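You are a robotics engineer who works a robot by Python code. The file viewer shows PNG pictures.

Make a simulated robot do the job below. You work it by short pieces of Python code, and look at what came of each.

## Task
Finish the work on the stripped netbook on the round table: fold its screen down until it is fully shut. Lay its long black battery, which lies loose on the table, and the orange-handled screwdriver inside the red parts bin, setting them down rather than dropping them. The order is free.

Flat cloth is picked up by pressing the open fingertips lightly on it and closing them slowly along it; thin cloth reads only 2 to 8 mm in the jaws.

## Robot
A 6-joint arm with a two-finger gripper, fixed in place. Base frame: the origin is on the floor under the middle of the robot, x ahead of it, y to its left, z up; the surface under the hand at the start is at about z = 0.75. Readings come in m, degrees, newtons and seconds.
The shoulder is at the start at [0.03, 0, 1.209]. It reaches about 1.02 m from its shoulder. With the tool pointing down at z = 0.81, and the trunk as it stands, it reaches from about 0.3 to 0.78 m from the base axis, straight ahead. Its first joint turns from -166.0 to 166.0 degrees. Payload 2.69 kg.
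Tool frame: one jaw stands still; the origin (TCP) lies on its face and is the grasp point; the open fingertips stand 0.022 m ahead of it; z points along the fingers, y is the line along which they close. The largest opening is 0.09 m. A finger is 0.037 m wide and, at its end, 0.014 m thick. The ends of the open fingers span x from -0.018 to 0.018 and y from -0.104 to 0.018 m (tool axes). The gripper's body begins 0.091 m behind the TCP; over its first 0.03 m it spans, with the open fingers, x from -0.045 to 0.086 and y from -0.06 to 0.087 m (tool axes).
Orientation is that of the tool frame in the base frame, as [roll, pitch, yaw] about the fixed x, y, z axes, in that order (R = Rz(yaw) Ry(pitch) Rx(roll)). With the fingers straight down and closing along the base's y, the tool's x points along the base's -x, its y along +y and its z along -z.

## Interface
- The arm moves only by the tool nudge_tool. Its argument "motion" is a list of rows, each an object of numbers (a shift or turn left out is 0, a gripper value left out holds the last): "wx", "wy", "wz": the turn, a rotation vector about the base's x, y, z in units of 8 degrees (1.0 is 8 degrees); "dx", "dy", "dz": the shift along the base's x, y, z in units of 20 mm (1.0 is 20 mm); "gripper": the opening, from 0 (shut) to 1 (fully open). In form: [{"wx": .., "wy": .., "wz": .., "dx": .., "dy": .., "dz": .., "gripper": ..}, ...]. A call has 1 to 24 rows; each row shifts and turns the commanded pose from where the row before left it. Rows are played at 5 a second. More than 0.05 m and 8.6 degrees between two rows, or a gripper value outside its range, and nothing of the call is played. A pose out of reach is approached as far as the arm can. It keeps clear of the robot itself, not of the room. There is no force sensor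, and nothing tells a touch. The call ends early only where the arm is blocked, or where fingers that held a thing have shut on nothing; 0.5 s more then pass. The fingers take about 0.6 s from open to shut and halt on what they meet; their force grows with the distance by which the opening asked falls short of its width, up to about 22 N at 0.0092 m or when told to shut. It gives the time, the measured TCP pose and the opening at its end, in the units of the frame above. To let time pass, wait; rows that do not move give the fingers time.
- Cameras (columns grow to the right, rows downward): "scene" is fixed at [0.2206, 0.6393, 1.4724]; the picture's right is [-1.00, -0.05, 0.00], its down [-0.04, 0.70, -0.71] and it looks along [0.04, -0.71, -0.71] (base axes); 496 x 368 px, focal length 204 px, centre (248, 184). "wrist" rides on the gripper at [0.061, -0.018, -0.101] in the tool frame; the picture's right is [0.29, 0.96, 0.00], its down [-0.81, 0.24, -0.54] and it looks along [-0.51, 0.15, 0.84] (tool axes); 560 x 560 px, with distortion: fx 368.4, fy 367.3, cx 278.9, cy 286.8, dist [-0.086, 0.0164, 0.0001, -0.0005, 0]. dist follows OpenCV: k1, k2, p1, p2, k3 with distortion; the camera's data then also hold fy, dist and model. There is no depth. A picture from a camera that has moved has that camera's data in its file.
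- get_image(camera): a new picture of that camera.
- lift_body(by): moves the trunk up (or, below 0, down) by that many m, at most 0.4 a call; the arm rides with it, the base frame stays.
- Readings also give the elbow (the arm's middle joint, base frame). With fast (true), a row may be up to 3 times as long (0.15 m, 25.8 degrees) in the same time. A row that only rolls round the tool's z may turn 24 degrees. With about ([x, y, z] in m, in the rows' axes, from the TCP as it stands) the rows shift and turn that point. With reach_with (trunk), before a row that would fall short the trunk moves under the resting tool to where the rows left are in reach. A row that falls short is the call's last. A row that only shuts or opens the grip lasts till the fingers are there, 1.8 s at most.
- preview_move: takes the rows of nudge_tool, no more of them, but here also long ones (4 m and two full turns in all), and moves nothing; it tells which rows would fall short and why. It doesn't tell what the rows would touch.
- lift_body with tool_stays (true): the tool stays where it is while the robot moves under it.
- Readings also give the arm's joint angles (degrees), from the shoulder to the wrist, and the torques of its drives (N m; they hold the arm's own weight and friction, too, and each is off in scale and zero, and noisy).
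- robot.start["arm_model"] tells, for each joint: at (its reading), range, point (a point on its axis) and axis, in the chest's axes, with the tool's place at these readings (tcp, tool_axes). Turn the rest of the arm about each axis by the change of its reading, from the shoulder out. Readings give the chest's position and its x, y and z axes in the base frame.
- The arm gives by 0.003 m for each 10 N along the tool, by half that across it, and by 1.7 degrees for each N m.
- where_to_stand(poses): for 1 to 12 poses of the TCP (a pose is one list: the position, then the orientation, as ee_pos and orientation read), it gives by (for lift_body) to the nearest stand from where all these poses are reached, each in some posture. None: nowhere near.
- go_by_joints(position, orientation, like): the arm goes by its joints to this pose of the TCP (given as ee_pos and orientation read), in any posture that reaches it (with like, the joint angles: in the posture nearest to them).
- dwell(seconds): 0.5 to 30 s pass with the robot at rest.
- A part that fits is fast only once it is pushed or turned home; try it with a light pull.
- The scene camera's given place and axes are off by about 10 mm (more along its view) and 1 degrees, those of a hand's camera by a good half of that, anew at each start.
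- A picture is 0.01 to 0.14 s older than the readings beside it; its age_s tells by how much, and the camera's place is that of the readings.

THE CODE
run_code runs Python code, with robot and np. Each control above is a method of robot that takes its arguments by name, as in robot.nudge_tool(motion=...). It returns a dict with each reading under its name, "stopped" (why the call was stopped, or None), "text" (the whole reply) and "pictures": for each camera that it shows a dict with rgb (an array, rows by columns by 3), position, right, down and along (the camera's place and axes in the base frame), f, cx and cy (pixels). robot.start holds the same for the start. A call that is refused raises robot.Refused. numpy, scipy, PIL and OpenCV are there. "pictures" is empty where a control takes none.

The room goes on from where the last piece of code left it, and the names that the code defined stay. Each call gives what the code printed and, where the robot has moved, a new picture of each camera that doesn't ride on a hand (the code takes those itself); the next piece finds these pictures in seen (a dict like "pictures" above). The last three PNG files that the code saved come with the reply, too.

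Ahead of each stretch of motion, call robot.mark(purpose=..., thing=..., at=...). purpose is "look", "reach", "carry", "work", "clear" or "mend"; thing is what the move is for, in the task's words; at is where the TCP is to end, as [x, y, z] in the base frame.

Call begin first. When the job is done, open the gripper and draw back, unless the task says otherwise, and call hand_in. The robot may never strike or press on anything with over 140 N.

Request:
begin()

```text
The code runs in /workdir/runs/start0.
clock: 0.0
ee_pos: [0.4104, 0.1213, 1.182]
orientation: [-180.0, -0.1, -180.0]
grip_width: 0.0902
joint angles: [-17.9, 4.6, 0.0, 121.7, 0.0, 53.7, 18.0]
joint torques: [0.02, -12.84, -0.5, -9.83, -0.08, -0.09, 0.25]
elbow: [0.0977, 0.0234, 1.6126]
trunk travel left (down, up): [-0.278, 0.262]
chest position: [0.0027, 0.001, 1.2082]
chest axes: [[1.0, -0.0004, -0.0019], [0.0004, 1.0, -0.0005], [0.0019, 0.0005, 1.0]]
at 0 s; pictures: scene
```

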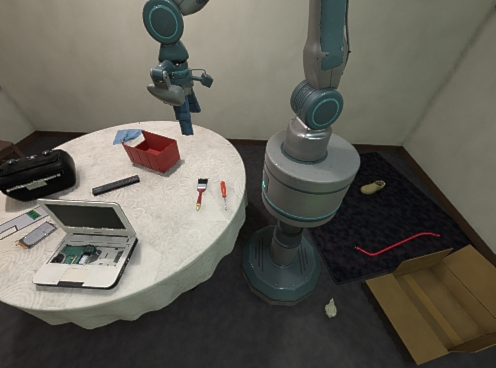

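```python
from PIL import Image
import cv2
print(robot.start.keys())
print(robot.start['arm_model'])
r=robot.get_image(camera='scene'); S0=r['pictures']['scene']
r=robot.get_image(camera='wrist'); W0=r['pictures']['wrist']
print(r['text'])
for p in (S0,W0): print({k:v for k,v in p.items() if k!='rgb'})
Image.fromarray(S0['rgb']).crop((0,100,270,340)).resize((1350,1200),Image.BICUBIC).save('s.png')
Image.fromarray(W0['rgb']).resize((1120,1120),Image.BICUBIC).save('w.png')
```

```text
dict_keys(['stopped', 'text', 'clock', 'ee_pos', 'orientation', 'grip_width', 'joint angles', 'joint torques', 'elbow', 'trunk travel left (down, up)', 'chest position', 'chest axes', 'pictures', 'arm_model'])
{'at': [-17.91, 4.57, 0.0, 121.71, -0.03, 53.67, 17.95], 'range': [[-164.0, 164.0], [-84.0, 118.0], [0.0, 0.0], [2.0, 147.0], [-164.0, 164.0], [-115.0, 115.0], [-172.0, 172.0]], 'point': [[0.028, -0.0005, -0.1724], [0.0277, -0.0006, 0.0007], [0.0367, 0.0024, 0.122], [0.0952, 0.0213, 0.402], [0.2094, 0.0582, 0.3632], [0.405, 0.1214, 0.213], [0.4052, 0.1215, 0.143]], 'axis': [[0.0019, 0.0005, -1.0], [-0.3076, 0.9515, -0.0001], [0.0, 0.0, 0.0], [-0.3076, 0.9515, -0.0001], [0.7682, 0.2482, -0.5901], [-0.3078, 0.9514, -0.0005], [0.0029, 0.0004, -1.0]], 'slides': [False, False, False, False, False, False, False], 'tcp': [0.4057, 0.1215, -0.025], 'tool_axes': [[-1.0, 0.0004, -0.0029], [0.0004, 1.0, 0.0004], [0.0029, 0.0004, -1.0]]}
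taken
{'position': array([0.2206, 0.6393, 1.4724]), 'right': array([-0.9985, -0.0548,  0.    ]), 'down': array([-0.0386,  0.704 , -0.7091]), 'along': array([ 0.0389, -0.708 , -0.7051]), 'f': 204.1, 'cx': 248.0, 'cy': 184.0, 'age_s': 0.079}
{'position': array([0.3489, 0.1037, 1.283 ]), 'right': array([-2.874e-01,  9.578e-01,  7.000e-04]), 'down': array([0.8086, 0.2421, 0.5363]), 'along': array([ 0.5135,  0.1547, -0.844 ]), 'f': 368.4, 'cx': 278.9, 'cy': 286.8, 'fy': 367.3, 'dist': array([-0.086 ,  0.0164,  0.0001, -0.0005,  0.    ]), 'model': 'radial', 'age_s': 0.039}
at 0 s; pictures: s.png, w.png
```

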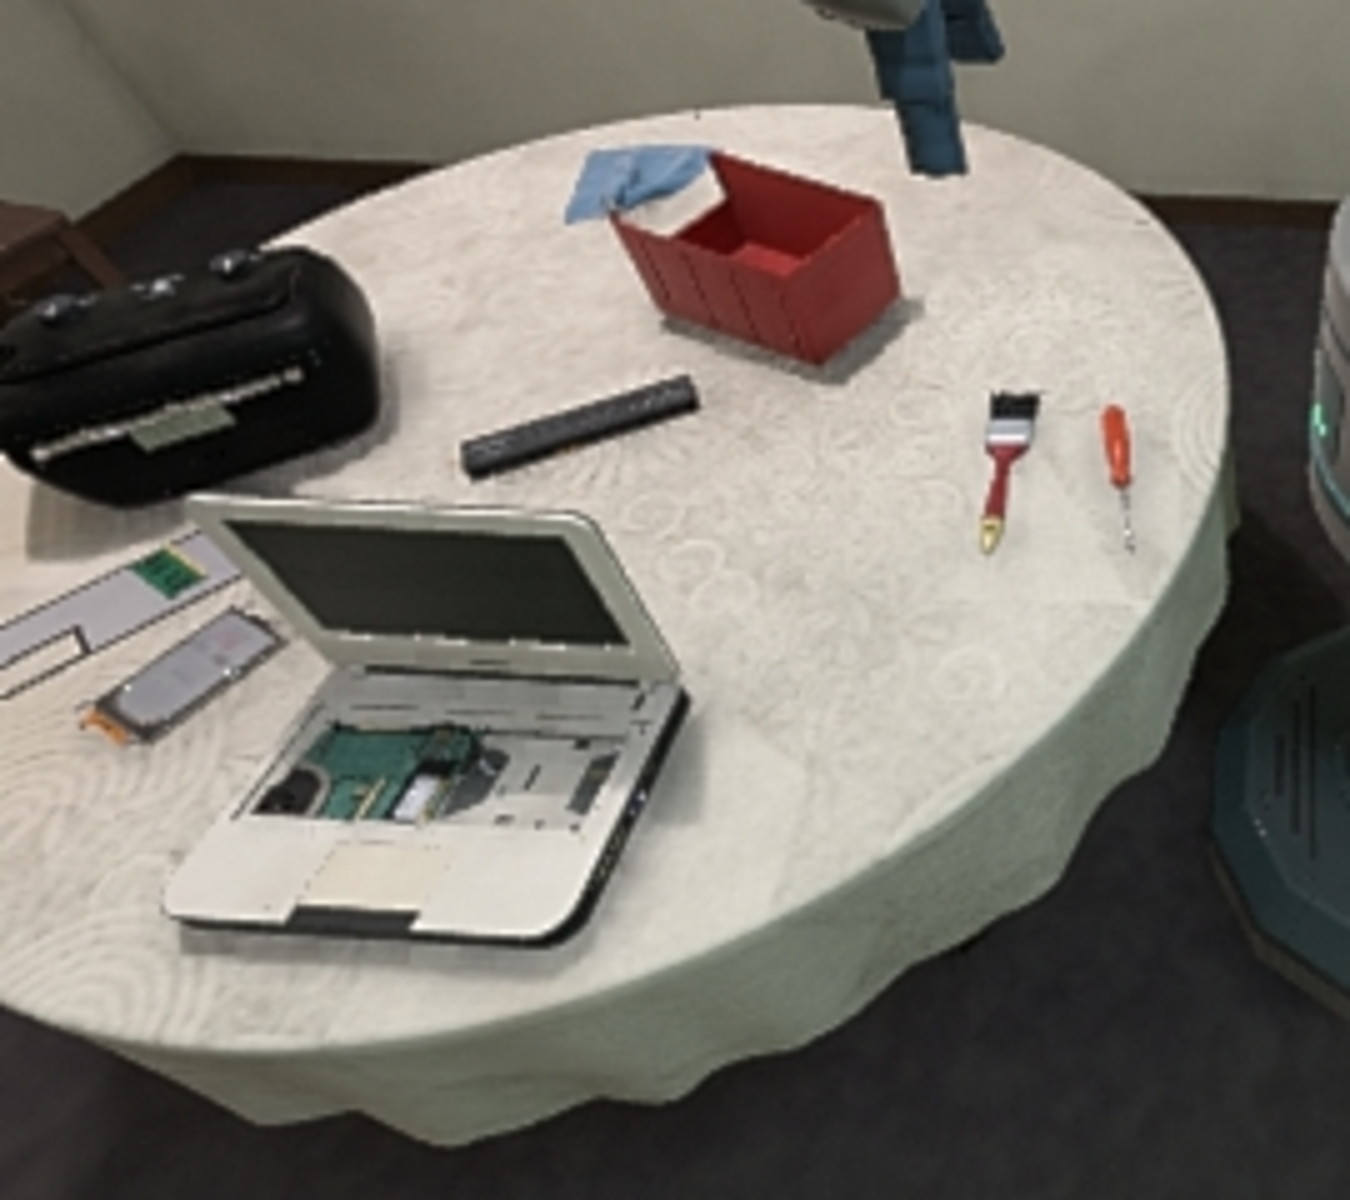

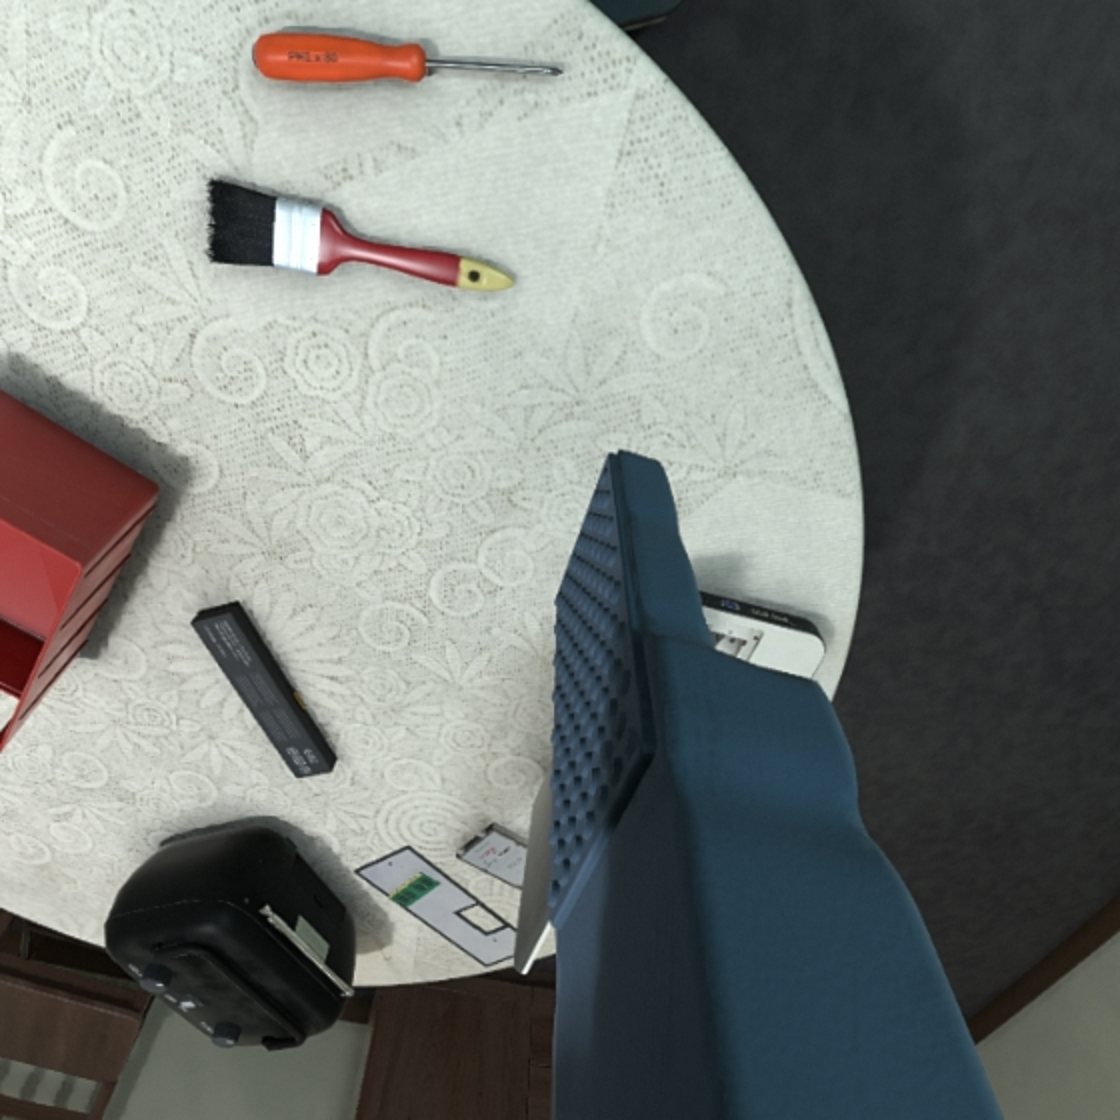

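```python
from scipy.spatial.transform import Rotation as Rot
np.set_printoptions(precision=4,suppress=True)
def ray(p,u,v):
    if 'dist' in p:
        K=np.array([[p['f'],0,p['cx']],[0,p['fy'],p['cy']],[0,0,1]])
        x,y=cv2.undistortPoints(np.array([[[u,v]]],float),K,np.array(p['dist']))[0,0]
    else:
        x,y=(u-p['cx'])/p['f'],(v-p['cy'])/p['f']
    d=np.array(p['along'])+x*np.array(p['right'])+y*np.array(p['down'])
    return np.array(p['position']),d/np.linalg.norm(d)
def onz(p,u,v,z):
    o,d=ray(p,u,v); return o+d*(z-o[2])/d[2]
def proj(p,P):
    P=np.atleast_2d(P)-np.array(p['position'])
    c=np.stack([P@p['right'],P@p['down'],P@p['along']],1)
    if 'dist' in p:
        K=np.array([[p['f'],0,p['cx']],[0,p['fy'],p['cy']],[0,0,1]])
        return cv2.projectPoints(c,np.zeros(3),np.zeros(3),K,np.array(p['dist']))[0][:,0]
    return np.stack([p['cx']+p['f']*c[:,0]/c[:,2],p['cy']+p['f']*c[:,1]/c[:,2]],1)
def tri(*obs):
    A=np.zeros((3,3));b=np.zeros(3);rs=[]
    for p,u,v in obs:
        o,d=ray(p,u,v);M=np.eye(3)-np.outer(d,d);A+=M;b+=M@o;rs.append((o,M))
    X=np.linalg.solve(A,b)
    return X,[round(float(np.linalg.norm(M@(X-o))),4) for o,M in rs]
s=lambda u,v:(S0,u/5-.5,v/5+100-.5)
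w=lambda u,v:(W0,u/2-.5,v/2-.5)
for n,a,b in [('sd tip',(1131,549),(563,71)),('sd butt',(1112,406),(253,56)),('sd neck',(1122,486),(426,64)),('brush tip',(987,551),(514,282)),('bin top corner',(783,279),(81,567)),('bin bottom corner',(818,366),(159,490)),('bat',(690,376),(192,621)),('bat',(468,458),(333,768)),('bat',(461,443),(298,777)),('lid corner',(188,497),(521,970)),('hdd',(236,608),(457,855)),('panel',(197,529),(409,847))]:
    print(n,*tri(s(*a),w(*b)),onz(*s(*a),.75),onz(*w(*b),.75))
for n,a in [('nb',(165,912)),('nb',(560,938)),('nb',(683,685)),('nb',(335,667))]:
    print(n,onz(*s(*a),.775))
Image.fromarray(S0['rgb']).crop((100,115,200,185)).resize((1200,840),Image.BICUBIC).save('s.png')
Image.fromarray(S0['rgb']).crop((20,185,150,305)).resize((1300,1200),Image.BICUBIC).save('s2.png')
```

```text
sd tip [0.3336 0.1022 0.7847] [0.0118, 0.0118] [0.3511 0.0793 0.75  ] [0.3204 0.0984 0.75  ]
sd butt [ 0.3747 -0.0705  0.7859] [0.0123, 0.0123] [ 0.3947 -0.1026  0.75  ] [ 0.3641 -0.0874  0.75  ]
sd neck [0.3524 0.0249 0.7775] [0.0122, 0.0122] [0.3695 0.0051 0.75  ] [0.3403 0.0167 0.75  ]
brush tip [0.4589 0.1051 0.7727] [0.0116, 0.0116] [0.4789 0.0886 0.75  ] [0.4517 0.1027 0.75  ]
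bin top corner [ 0.708  -0.144   0.8603] [0.0094, 0.0094] [ 0.81   -0.2942  0.75  ] [ 0.7863 -0.2042  0.75  ]
bin bottom corner [ 0.6982 -0.1348  0.7555] [0.0114, 0.0114] [ 0.7158 -0.1464  0.75  ] [ 0.6882 -0.1353  0.75  ]
bat [ 0.8199 -0.1025  0.7628] [0.0104, 0.0104] [ 0.8447 -0.1235  0.75  ] [ 0.8174 -0.1047  0.75  ]
bat [0.9477 0.0465 0.7874] [0.0132, 0.0132] [1.0079 0.0039 0.75  ] [0.9712 0.0443 0.75  ]
bat [0.9888 0.0111 0.7701] [0.0105, 0.0105] [ 1.0268 -0.0154  0.75  ] [0.9967 0.0099 0.75  ]
lid corner [0.925  0.2427 0.9659] [0.006, 0.006] [1.2398 0.0666 0.75  ] [1.2969 0.3352 0.75  ]
hdd [1.0714 0.1974 0.7632] [0.0088, 0.0088] [1.1012 0.1837 0.75  ] [1.0747 0.1994 0.75  ]
panel [1.1053 0.1439 0.775 ] [0.0369, 0.0369] [1.2014 0.103  0.75  ] [1.0769 0.1437 0.75  ]
nb [0.9376 0.4308 0.775 ]
nb [0.6713 0.4322 0.775 ]
nb [0.6735 0.2489 0.775 ]
nb [0.952  0.2483 0.775 ]
at 0 s; pictures: s.png, s2.png
```

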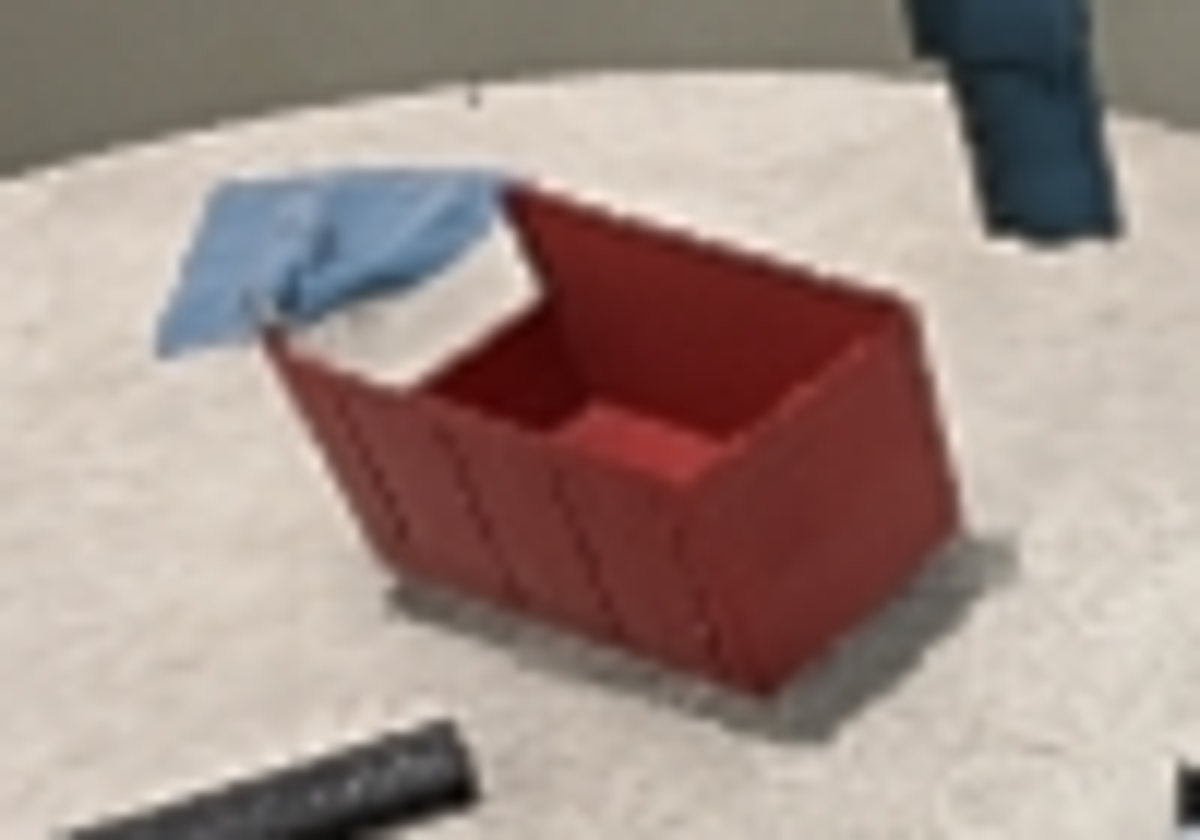

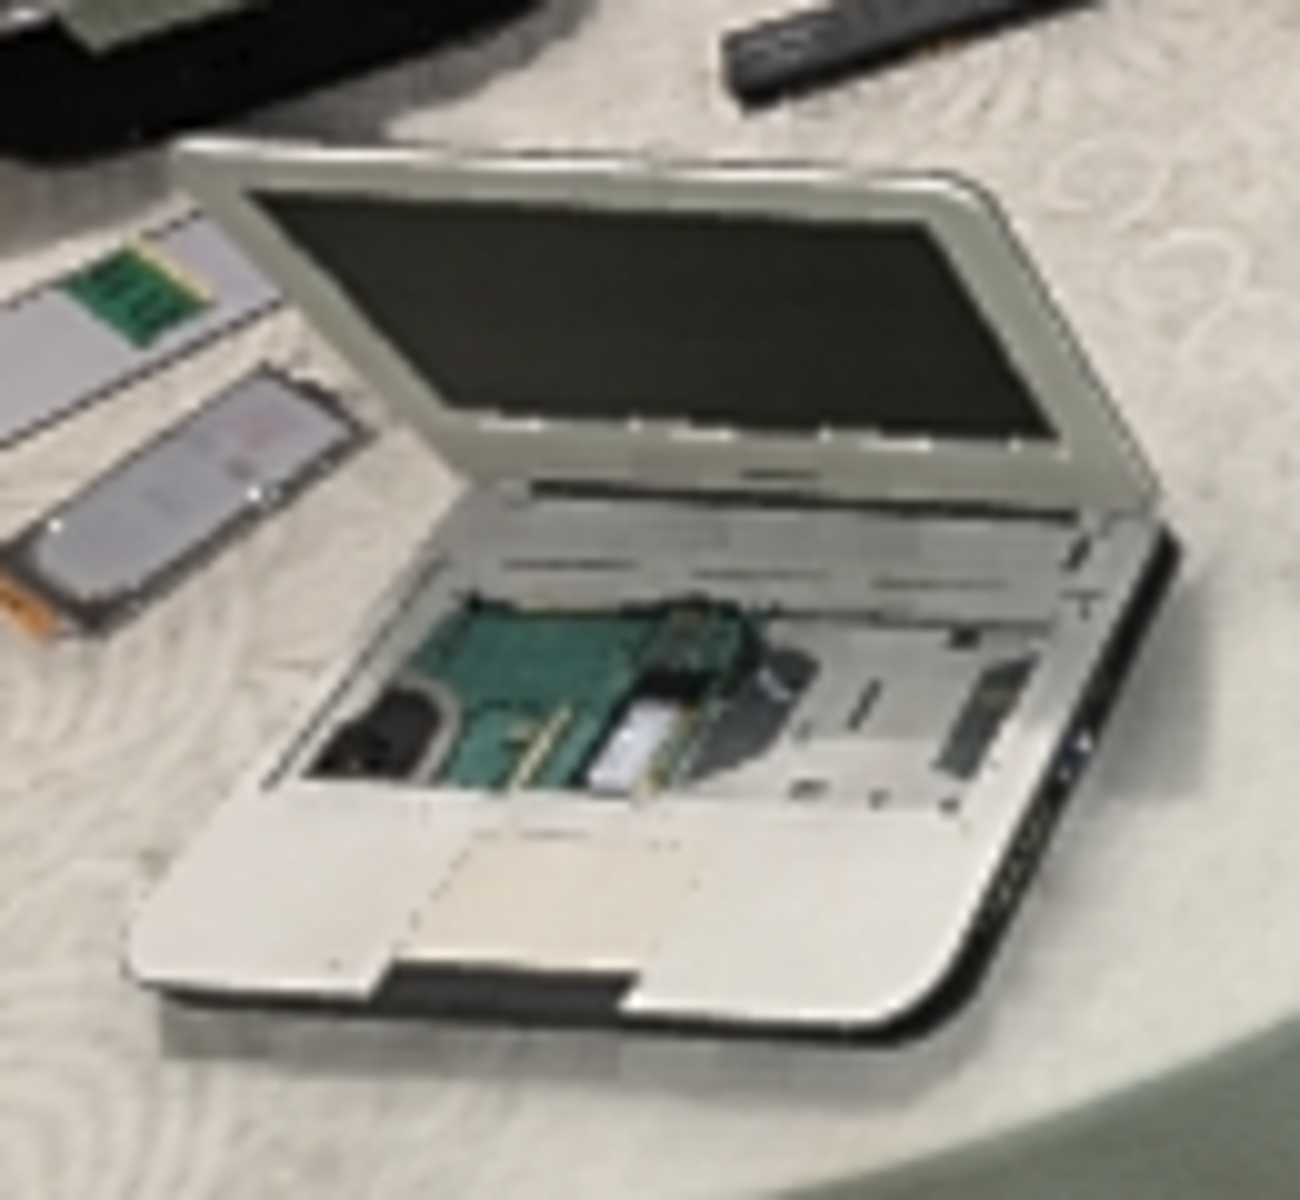

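```python
imgs=[robot.get_image(camera='scene')['pictures']['scene']['rgb'].astype(float) for i in range(4)]
print(np.std(imgs,0).mean())
Sm=np.mean(imgs,0).astype(np.uint8)
Image.fromarray(Sm).crop((130,30,230,150)).resize((1000,1200),Image.BICUBIC).save('s.png')
b=lambda u,v:(S0,u/12+100-.5,v/12+115-.5)
for n,a in [('near rear',(770,697)),('far rear',(960,530)),('near front',(392,572)),('far front in',(592,400))]:
    print(n,onz(*b(*a),.75))
for z in (.85,.86,.87,.88):
  for n,a in [('near rear',(685,488)),('far rear',(912,300)),('near front',(262,325)),('far front',(508,182))]:
    print(n,onz(*b(*a),z))
```

```text
0.6030565744652068
near rear [ 0.7131 -0.1475  0.75  ]
far rear [ 0.6641 -0.2703  0.75  ]
near front [ 0.9206 -0.2243  0.75  ]
far front in [ 0.8825 -0.3657  0.75  ]
near rear [ 0.7264 -0.1662  0.85  ]
far rear [ 0.6751 -0.3127  0.85  ]
near front [ 0.9645 -0.2761  0.85  ]
far front [ 0.906  -0.4057  0.85  ]
near rear [ 0.7183 -0.1533  0.86  ]
far rear [ 0.6678 -0.2974  0.86  ]
near front [ 0.9525 -0.2614  0.86  ]
far front [ 0.895  -0.3889  0.86  ]
near rear [ 0.7101 -0.1403  0.87  ]
far rear [ 0.6605 -0.2821  0.87  ]
near front [ 0.9406 -0.2467  0.87  ]
far front [ 0.8839 -0.3721  0.87  ]
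near rear [ 0.702  -0.1274  0.88  ]
far rear [ 0.6532 -0.2668  0.88  ]
near front [ 0.9286 -0.232   0.88  ]
far front [ 0.8729 -0.3553  0.88  ]
at 0 s; pictures: s.png
```

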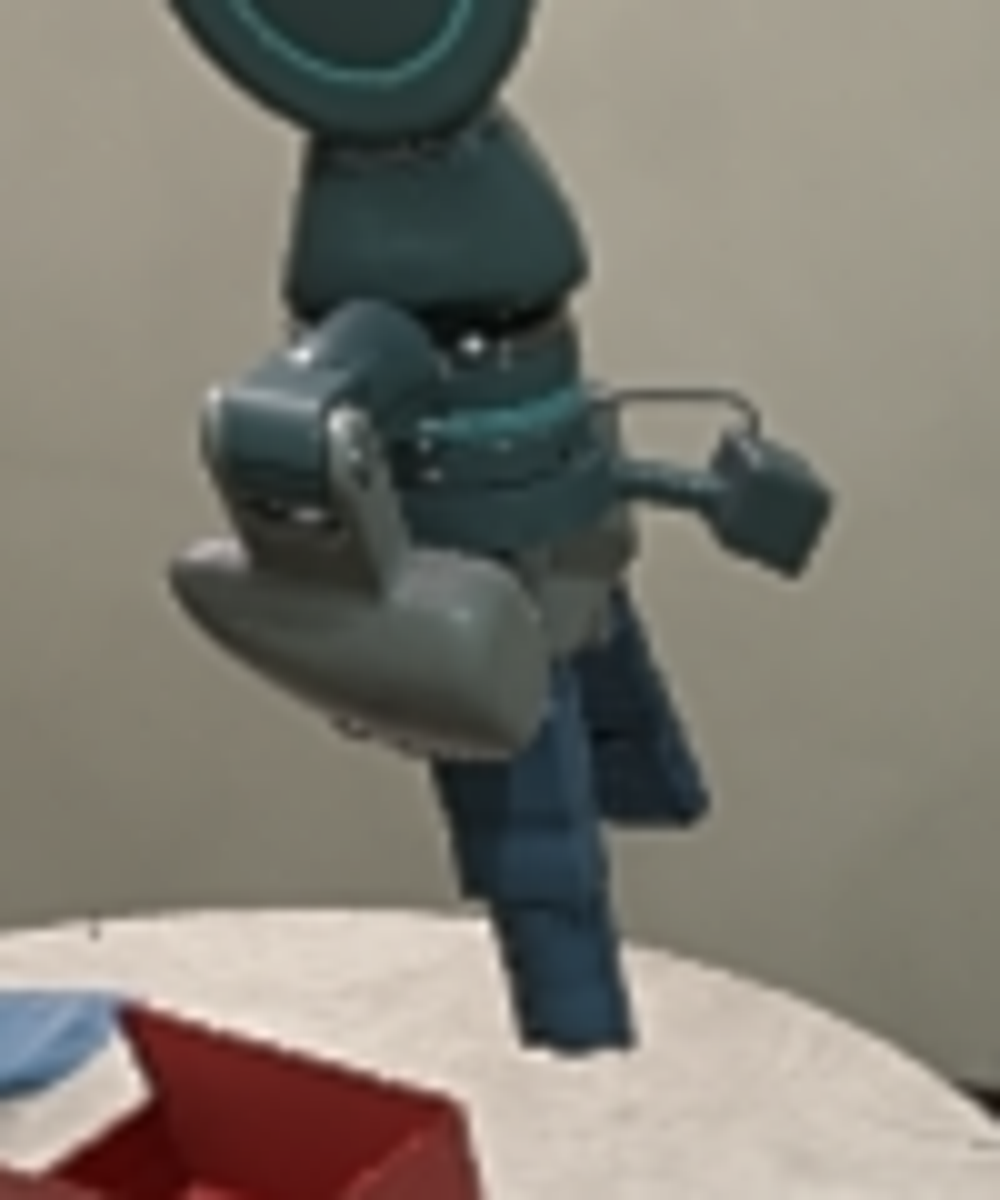

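```python
def toolR(yaw,lean=0,side=0):
    # yaw: direction of tool x; lean>0: top of the tool goes toward tool +x; side>0: top goes toward tool -y
    a=np.radians(yaw); x=np.array([np.cos(a),np.sin(a),0]); z=np.array([0,0,-1.]); y=np.cross(z,x)
    R=np.stack([x,y,z],1)
    return R@Rot.from_euler('x',-side,degrees=True).as_matrix()@Rot.from_euler('y',-lean,degrees=True).as_matrix()
def eul(R): return Rot.from_matrix(R).as_euler('xyz',degrees=True)
def pose(p,R): return [float(v) for v in list(p)+list(eul(R))]
print(toolR(180,20,0),toolR(180,0,20))
P={'sd':pose([.352,-.03,.774],toolR(103,10)),'sdbin':pose([.81,-.21,.78],toolR(158,10,10)),
'bat22':pose([.895,-.035,.778],toolR(213,22)),'bat26':pose([.895,-.035,.778],toolR(213,26)),'bat30':pose([.895,-.035,.778],toolR(213,30)),'bat35':pose([.895,-.035,.778],toolR(213,35)),
'batbin':pose([.775,-.25,.78],toolR(158,5)),'batbin0':pose([.775,-.25,.78],toolR(158,0))}
for k,v in P.items(): print(k,robot.where_to_stand(poses=[v])['text'])
print(robot.where_to_stand(poses=[P['sd'],P['sdbin'],P['bat30'],P['batbin']])['text'])
```

```text
[[-0.9397  0.      0.342 ]
 [ 0.      1.     -0.    ]
 [-0.342   0.     -0.9397]] [[-1.      0.      0.    ]
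 [ 0.      0.9397  0.342 ]
 [ 0.      0.342  -0.9397]]
sd by: 0.0
sdbin by: None
bat22 by: None
bat26 by: None
bat30 by: None
bat35 by: None
batbin by: None
batbin0 by: None
by: None
at 0 s; pictures: scene
```

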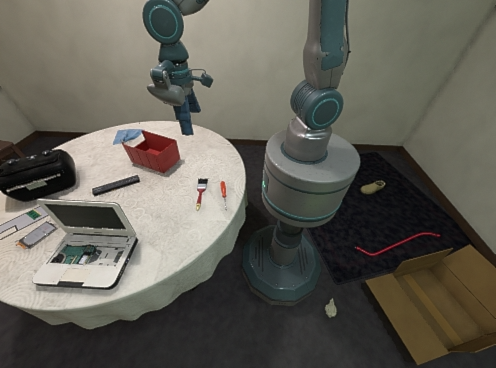

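```python
from scipy.optimize import least_squares
AM=robot.start['arm_model']
st=robot.start
def fk(q,chest,CA=None):
    p=np.array(AM['tcp']);R=np.array(AM['tool_axes']).T
    for i in range(6,-1,-1):
        if i==2: continue
        Q=Rot.from_rotvec(np.array(AM['axis'][i])*np.radians(q[i]-AM['at'][i])).as_matrix()
        c=np.array(AM['point'][i]); p=c+Q@(p-c); R=Q@R
    CA=np.array(st['chest axes']).T if CA is None else CA
    return np.array(chest)+CA@p,CA@R
idx=[0,1,3,4,5,6]
def ik(p,R,cz,q0=None):
    q0=np.array(st['joint angles'] if q0 is None else q0,float)
    lo=np.array(AM['range'])[idx,0];hi=np.array(AM['range'])[idx,1]
    def f(x):
        q=np.zeros(7);q[idx]=x;pp,RR=fk(q,[.0027,.001,cz])
        return np.r_[pp-p,.3*Rot.from_matrix(RR@R.T).as_rotvec()]*100
    r=least_squares(f,np.clip(q0[idx],lo+.1,hi-.1),bounds=(lo,hi));q=np.zeros(7);q[idx]=r.x
    return q.round(1),round(np.linalg.norm(r.fun)/100,4)
for k,v in P.items():
    print(k,*ik(np.array(v[:3]),Rot.from_euler('xyz',v[3:],degrees=True).as_matrix(),1.01))
for x in (.70,.74,.76,.78,.79,.80,.81):
    print(x,robot.where_to_stand(poses=[pose([x,0,.78],toolR(180))])['text'])
for l in (35,40,45,50):
    print(l,robot.where_to_stand(poses=[pose([.895,-.035,.778],toolR(213,l))])['text'])
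def cur():
    return np.array(st['ee_pos']),Rot.from_euler('xyz',st['orientation'],degrees=True).as_matrix()
def row(p0,R0,p1,R1,g=None):
    wv=np.degrees(Rot.from_matrix(R1@R0.T).as_rotvec())/8;d=(np.array(p1)-p0)/.02
    r=dict(wx=wv[0],wy=wv[1],wz=wv[2],dx=d[0],dy=d[1],dz=d[2])
    if g is not None:r['gripper']=g
    return {k:float(v) for k,v in r.items()}
for k in ('bat30','batbin','sdbin'):
    v=P[k]
    print(robot.preview_move(motion=[row(*cur(),v[:3],Rot.from_euler('xyz',v[3:],degrees=True).as_matrix())])['text'])
```

```text
sd [ -1.8  23.5   0.  144.8 -45.6  13.8 123.4] 0.0
sdbin [17.7 71.5  0.  38.6 10.5 59.5  0.6] 0.0
bat22 [  6.   85.4   0.   11.6  15.   65.4 -43.1] 0.0082
bat26 [  6.7  82.7   0.   18.1  18.9  60.  -46.5] 0.0
bat30 [  7.4  76.7   0.   31.9  24.9  50.5 -52.9] 0.0
bat35 [  8.3  73.3   0.   40.7  33.5  43.4 -61.4] 0.0
batbin [18.5 71.8  0.  37.  -0.3 66.3  3.6] 0.0
batbin0 [18.6 83.9  0.  11.6 -0.  84.4  3.4] 0.0013
0.7 by: -0.1
0.74 by: -0.1
0.76 by: -0.1
0.78 by: None
0.79 by: None
0.8 by: None
0.81 by: None
35 by: None
40 by: None
45 by: -0.2
50 by: -0.2
would fall short: row 1 (row 1: the arm is stretched; short by 0.021 m and 1.0 degrees; the last pose is in reach with the trunk moved by -0.1 m; with reach_with the robot looks for a place from which the rows are in reach)
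every row is in reach
every row is in reach
at 0 s; pictures: scene
```

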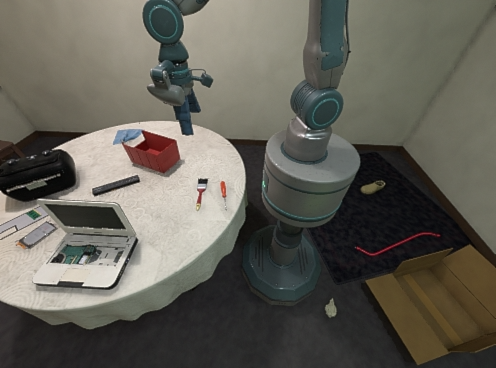

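```python
from scipy.spatial.transform import Slerp
from scipy.ndimage import gaussian_filter1d
shots=[dict(w=W0,s=S0,st=dict(robot.start))]
def snap(show=True):
    wv=robot.get_image(camera='wrist')['pictures']['wrist']; sv=robot.get_image(camera='scene')['pictures']['scene']
    shots.append(dict(w=wv,s=sv,st=dict(st)))
    if show: Image.fromarray(wv['rgb']).resize((1120,1120),Image.BICUBIC).save('w%d.png'%(len(shots)-1))
    return wv
def plan(wps,v=.035,wd=7.5,smooth=.06,ease=True,g0=None):
    p0,R0=cur(); g0=G[0] if g0 is None else g0
    Ps=[p0];Rs=[R0];Gs=[g0]
    for wp in wps:
        Ps.append(np.array(wp[0],float));Rs.append(wp[1]);Gs.append(wp[2] if len(wp)>2 and wp[2] is not None else Gs[-1])
    T=[0]
    for i in range(1,len(Ps)):
        T.append(T[-1]+max(np.linalg.norm(Ps[i]-Ps[i-1])/v,np.degrees(Rot.from_matrix(Rs[i]@Rs[i-1].T).magnitude())/wd,1e-3))
    N=400;tt=np.linspace(0,T[-1],N)
    Q=Slerp(T,Rot.from_matrix(Rs))(tt).as_quat()
    for i in range(1,N):
        if Q[i]@Q[i-1]<0:Q[i]*=-1
    X=np.c_[np.stack([np.interp(tt,T,np.array(Ps)[:,k]) for k in range(3)],1),Q,np.interp(tt,T,Gs)]
    if smooth>0:
        Xp=np.r_[2*X[0]-X[:0:-1],X,2*X[-1]-X[-2::-1]]
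        X=gaussian_filter1d(Xp,smooth*N,axis=0)[N-1:2*N-1]
    n=int(np.ceil(T[-1]))
    wts=np.ones(n) if not ease else np.r_[.5,np.ones(max(n-1,0)),.5]
    u=np.cumsum(wts)/wts.sum()*T[-1]
    Y=np.stack([np.interp(u,tt,X[:,k]) for k in range(8)],1)
    return [(y[:3],Rot.from_quat(y[3:7]).as_matrix(),float(np.clip(y[7],0,1))) for y in Y]
def torows(path):
    p,R=cur();rows=[]
    for q,Q,g in path:
        rows.append(row(p,R,q,Q,g));p,R=q,Q
    return rows
G=[1.0]
def rep(): print({k:st[k] for k in ('stopped','clock','ee_pos','orientation','grip_width','joint angles','joint torques','chest position')})
def play(path):
    global st
    rows=torows(path)
    for i in range(0,len(rows),24):
        st=robot.nudge_tool(motion=rows[i:i+24]); G[0]=rows[i:i+24][-1].get('gripper',G[0])
        if st['stopped']: print(st['text']);break
    rep()
print(ik(np.array([.352,-.03,.774]),toolR(103,10),1.088))
robot.mark(purpose='reach',thing='orange-handled screwdriver',at=[.365,-.027,.775])
play(plan([([.392,.045,1.13],toolR(140,4),.8)]))
snap()
st=robot.lift_body(by=-.12);rep()
snap()
```

```text
(array([ -1.8,  37.6,   0. , 142.1, -93.3,   9.8, 172. ]), np.float64(0.0072))
{'stopped': None, 'clock': 2.4, 'ee_pos': [0.3924, 0.0466, 1.1294], 'orientation': [179.8, 3.8, 140.2], 'grip_width': 0.0733, 'joint angles': [-9.1, 3.5, 0.0, 132.8, -4.4, 41.0, 52.2], 'joint torques': [-0.54, -11.62, -0.47, -8.84, -0.2, -0.15, 0.17], 'chest position': [0.0025, 0.0007, 1.2082]}
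{'stopped': None, 'clock': 4.4, 'ee_pos': [0.3923, 0.0464, 1.0093], 'orientation': [179.8, 3.8, 140.2], 'grip_width': 0.0733, 'joint angles': [-9.1, 3.4, 0.0, 132.8, -4.4, 41.2, 52.2], 'joint torques': [0.42, -11.6, -0.11, -8.82, -0.14, -0.21, 0.21], 'chest position': [0.0019, 0.0008, 1.0887]}
at 4 s; pictures: scene, w1.png, w2.png
```

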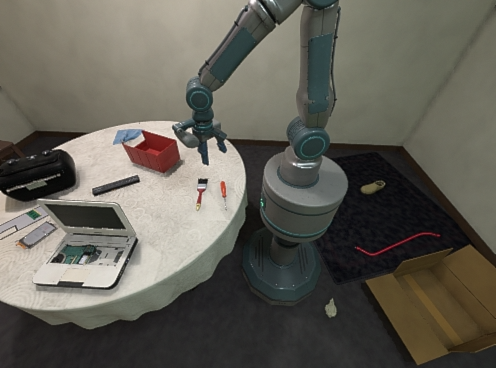

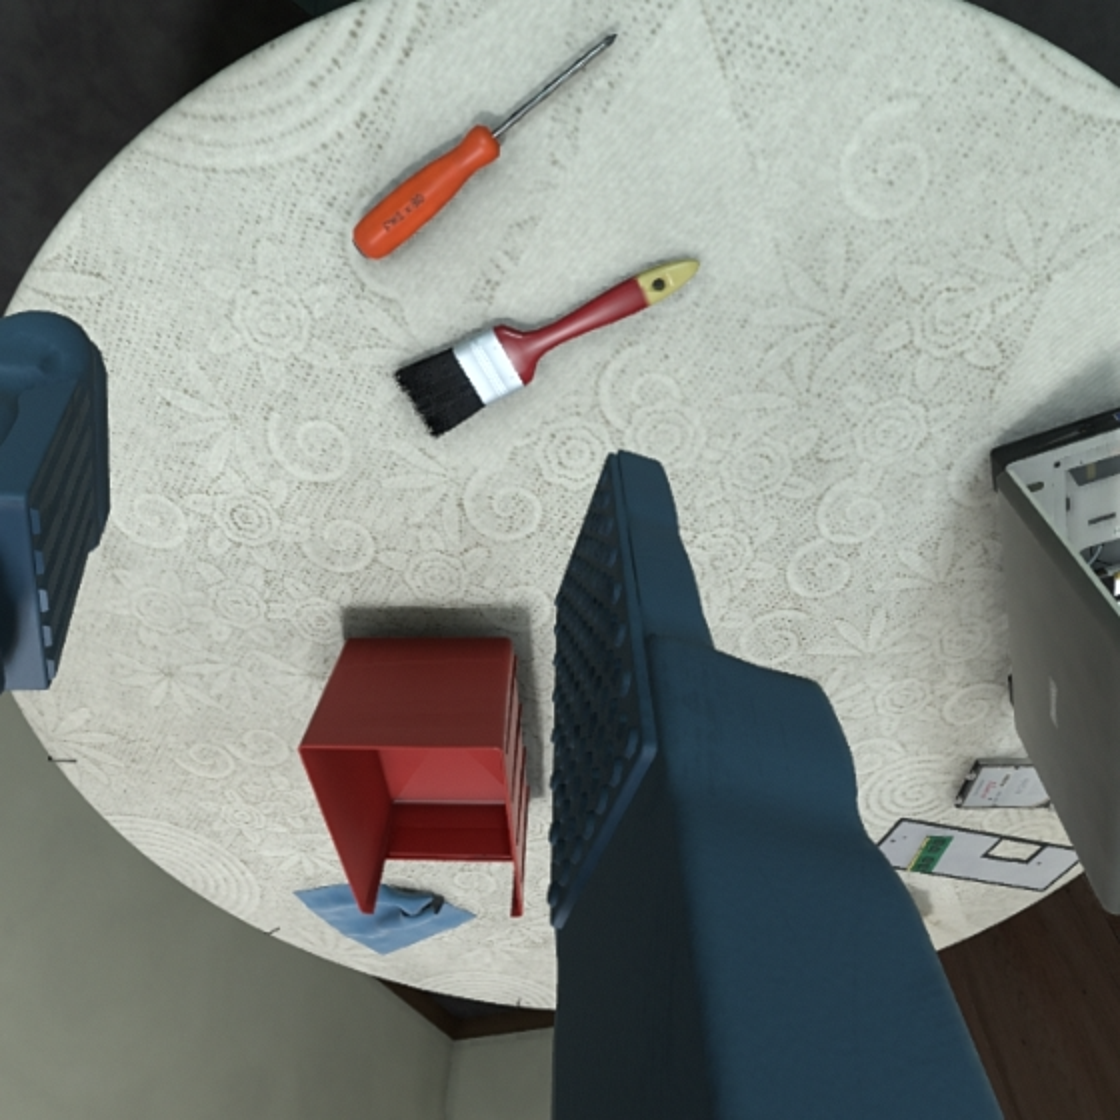

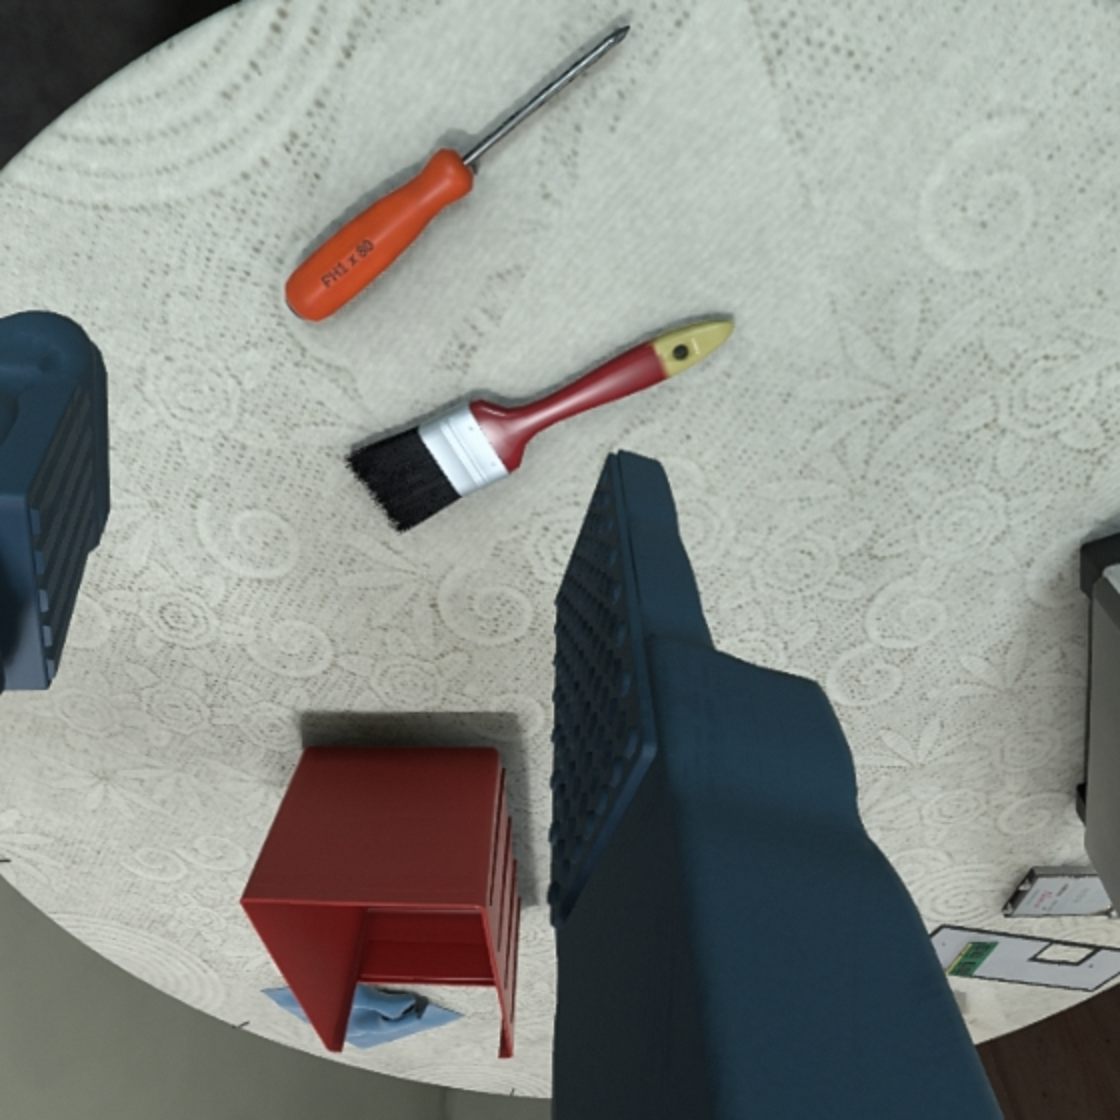

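```python
def toolpose(sh): 
    return np.array(sh['st']['ee_pos']),Rot.from_euler('xyz',sh['st']['orientation'],degrees=True).as_matrix()
def corr(p,x):
    # x: 3 shift (camera axes), 3 turn (camera axes)
    C=np.stack([p['right'],p['down'],p['along']],1);U,_,Vt=np.linalg.svd(C);C=U@Vt
    C2=C@Rot.from_rotvec(x[3:6]).as_matrix()
    q=dict(p);q['position']=np.array(p['position'])+C@x[:3];q['right'],q['down'],q['along']=C2.T
    return q
def rays(p,uv):
    if 'dist' in p:
        K=np.array([[p['f'],0,p['cx']],[0,p['fy'],p['cy']],[0,0,1]])
        xy=cv2.undistortPoints(np.asarray(uv,float)[:,None],K,np.array(p['dist']))[:,0]
    else: xy=(np.asarray(uv,float)-[p['cx'],p['cy']])/p['f']
    return np.array(p['along'])+xy[:,:1]*np.array(p['right'])+xy[:,1:]*np.array(p['down'])
def onzs(p,uv,z):
    d=rays(p,uv);o=np.array(p['position']);return o+d*((z-o[2])/d[:,2:])
def ortho(p,z,x0,x1,y0,y1,res):
    xs=np.arange(x0,x1,res);ys=np.arange(y1,y0,-res);X,Y=np.meshgrid(xs,ys)
    Pn=np.c_[X.ravel(),Y.ravel(),np.full(X.size,z)]-p['position']
    c=np.stack([Pn@p['right'],Pn@p['down'],Pn@p['along']],1);a=c[:,0]/c[:,2];b=c[:,1]/c[:,2];r2=a*a+b*b
    if 'dist' in p:
        k1,k2,p1,p2,_=p['dist'];k=1+k1*r2+k2*r2*r2
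        u=p['cx']+p['f']*(a*k+2*p1*a*b+p2*(r2+2*a*a));v=p['cy']+p['fy']*(b*k+p1*(r2+2*b*b)+2*p2*a*b)
    else: u=p['cx']+p['f']*a;v=p['cy']+p['f']*b
    bad=(c[:,2]<=0)|(r2>3);u[bad]=-9;v[bad]=-9
    return cv2.remap(p['rgb'],u.reshape(X.shape).astype('f4'),v.reshape(X.shape).astype('f4'),cv2.INTER_CUBIC)
HE=np.zeros(6);TZ=.75
def match(i,j,res=.0012,box=(.25,1.15,-.55,.5),hw=18,sr=14):
    a,b=corr(shots[i]['w'],HE),corr(shots[j]['w'],HE)
    A,B=[ortho(p,TZ,*box,res) for p in (a,b)]
    ok=[(I.min(2)>105)&(np.ptp(I.astype(int),axis=2)<35) for I in (A,B)]
    A,B=[cv2.cvtColor(I,cv2.COLOR_RGB2GRAY).astype('f4') for I in (A,B)]
    A,B=[cv2.GaussianBlur(I,(0,0),1.)-cv2.GaussianBlur(I,(0,0),5) for I in (A,B)]
    out=[];m=hw+sr
    for r in range(m,A.shape[0]-m,24):
        for c in range(m,A.shape[1]-m,24):
            if ok[0][r-m:r+m,c-m:c+m].mean()<.995 or ok[1][r-m:r+m,c-m:c+m].mean()<.995: continue
            M=cv2.matchTemplate(B[r-m:r+m+1,c-m:c+m+1],A[r-hw:r+hw+1,c-hw:c+hw+1],cv2.TM_CCOEFF_NORMED)
            _,mx,_,(u,v)=cv2.minMaxLoc(M)
            if mx<.65 or min(u,v)<1 or max(u,v)>=2*sr: continue
            du=.5*(M[v,u-1]-M[v,u+1])/(M[v,u-1]-2*mx+M[v,u+1]);dv=.5*(M[v-1,u]-M[v+1,u])/(M[v-1,u]-2*mx+M[v+1,u])
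            out.append([box[0]+c*res,box[3]-r*res,TZ,box[0]+(c+u+du-sr)*res,box[3]-(r+v+dv-sr)*res,TZ])
    if len(out)<4: return None
    out=np.array(out);return proj(a,out[:,:3]),proj(b,out[:,3:])
MM={}
def addm(prs):
    for i,j in prs:
        m=match(i,j)
        if m is not None: MM[i,j]=m
        print((i,j),0 if m is None else len(m[0]),end='; ')
def calib():
    global HE,TZ,DP
    n=len(shots)
    def f(x):
        cs=[corr(corr(shots[k]['w'],x[7+6*k:13+6*k]),x[:6]) for k in range(n)];r=[]
        for (i,j),(ua,ub) in MM.items():
            r.append(((onzs(cs[i],ua,x[6])-onzs(cs[j],ub,x[6]))[:,:2]/.0007).ravel())
        r=np.concatenate(r);r=np.sign(r)*np.sqrt(np.log1p(r*r))
        return np.r_[r,x[:3]/.005,x[3:6]/.01,(x[6]-.75)/.02,(x[7:].reshape(n,6)/([.0004]*3+[.0012]*3)).ravel()]
    r=least_squares(f,np.r_[HE,TZ,np.zeros(6*n)],x_scale=.001)
    HE=r.x[:6];TZ=r.x[6];DP=r.x[7:].reshape(n,6)
    print('\nHE',HE,'TZ',TZ,'rms',np.std(r.fun),'sd',np.sqrt(np.diag(np.linalg.inv(r.jac.T@r.jac)))[:7])
def WC(k):
    k=k%len(shots);p=shots[k]['w']
    return corr(corr(p,DP[k]) if k<len(DP) else p,HE)
for it in range(2):
    addm([(0,1),(0,2),(1,2)]);calib()
print(DP)
def crop(img,box,k,name):
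    Image.fromarray(img).crop(box).resize(((box[2]-box[0])*k,(box[3]-box[1])*k),Image.BICUBIC).save(name)
crop(shots[1]['w']['rgb'],(130,300,290,480),6,'a.png')
crop(shots[2]['w']['rgb'],(110,360,290,540),6,'b.png')
crop(shots[2]['s']['rgb'],(160,80,240,175),12,'c.png')
```

```text
(0, 1) 98; (0, 2) 79; (1, 2) 148; 
HE [-0.0003  0.0012  0.0013  0.0014 -0.0065 -0.0044] TZ 0.7559598141030437 rms 0.15425788131824436 sd [0.0011 0.003  0.004  0.0019 0.0059 0.0078 0.0051]
(0, 1) 98; (0, 2) 74; (1, 2) 143; 
HE [-0.0002  0.001   0.0012  0.001  -0.0064 -0.0048] TZ 0.7559472651711416 rms 0.1437006827173729 sd [0.0011 0.003  0.004  0.0019 0.0059 0.0078 0.005 ]
[[ 0.      0.0001 -0.0001  0.0003  0.0004 -0.0003]
 [ 0.     -0.0003  0.0001  0.0004 -0.001   0.0006]
 [-0.      0.0002 -0.     -0.0008  0.0005 -0.0004]]
at 4 s; pictures: a.png, b.png, c.png
```

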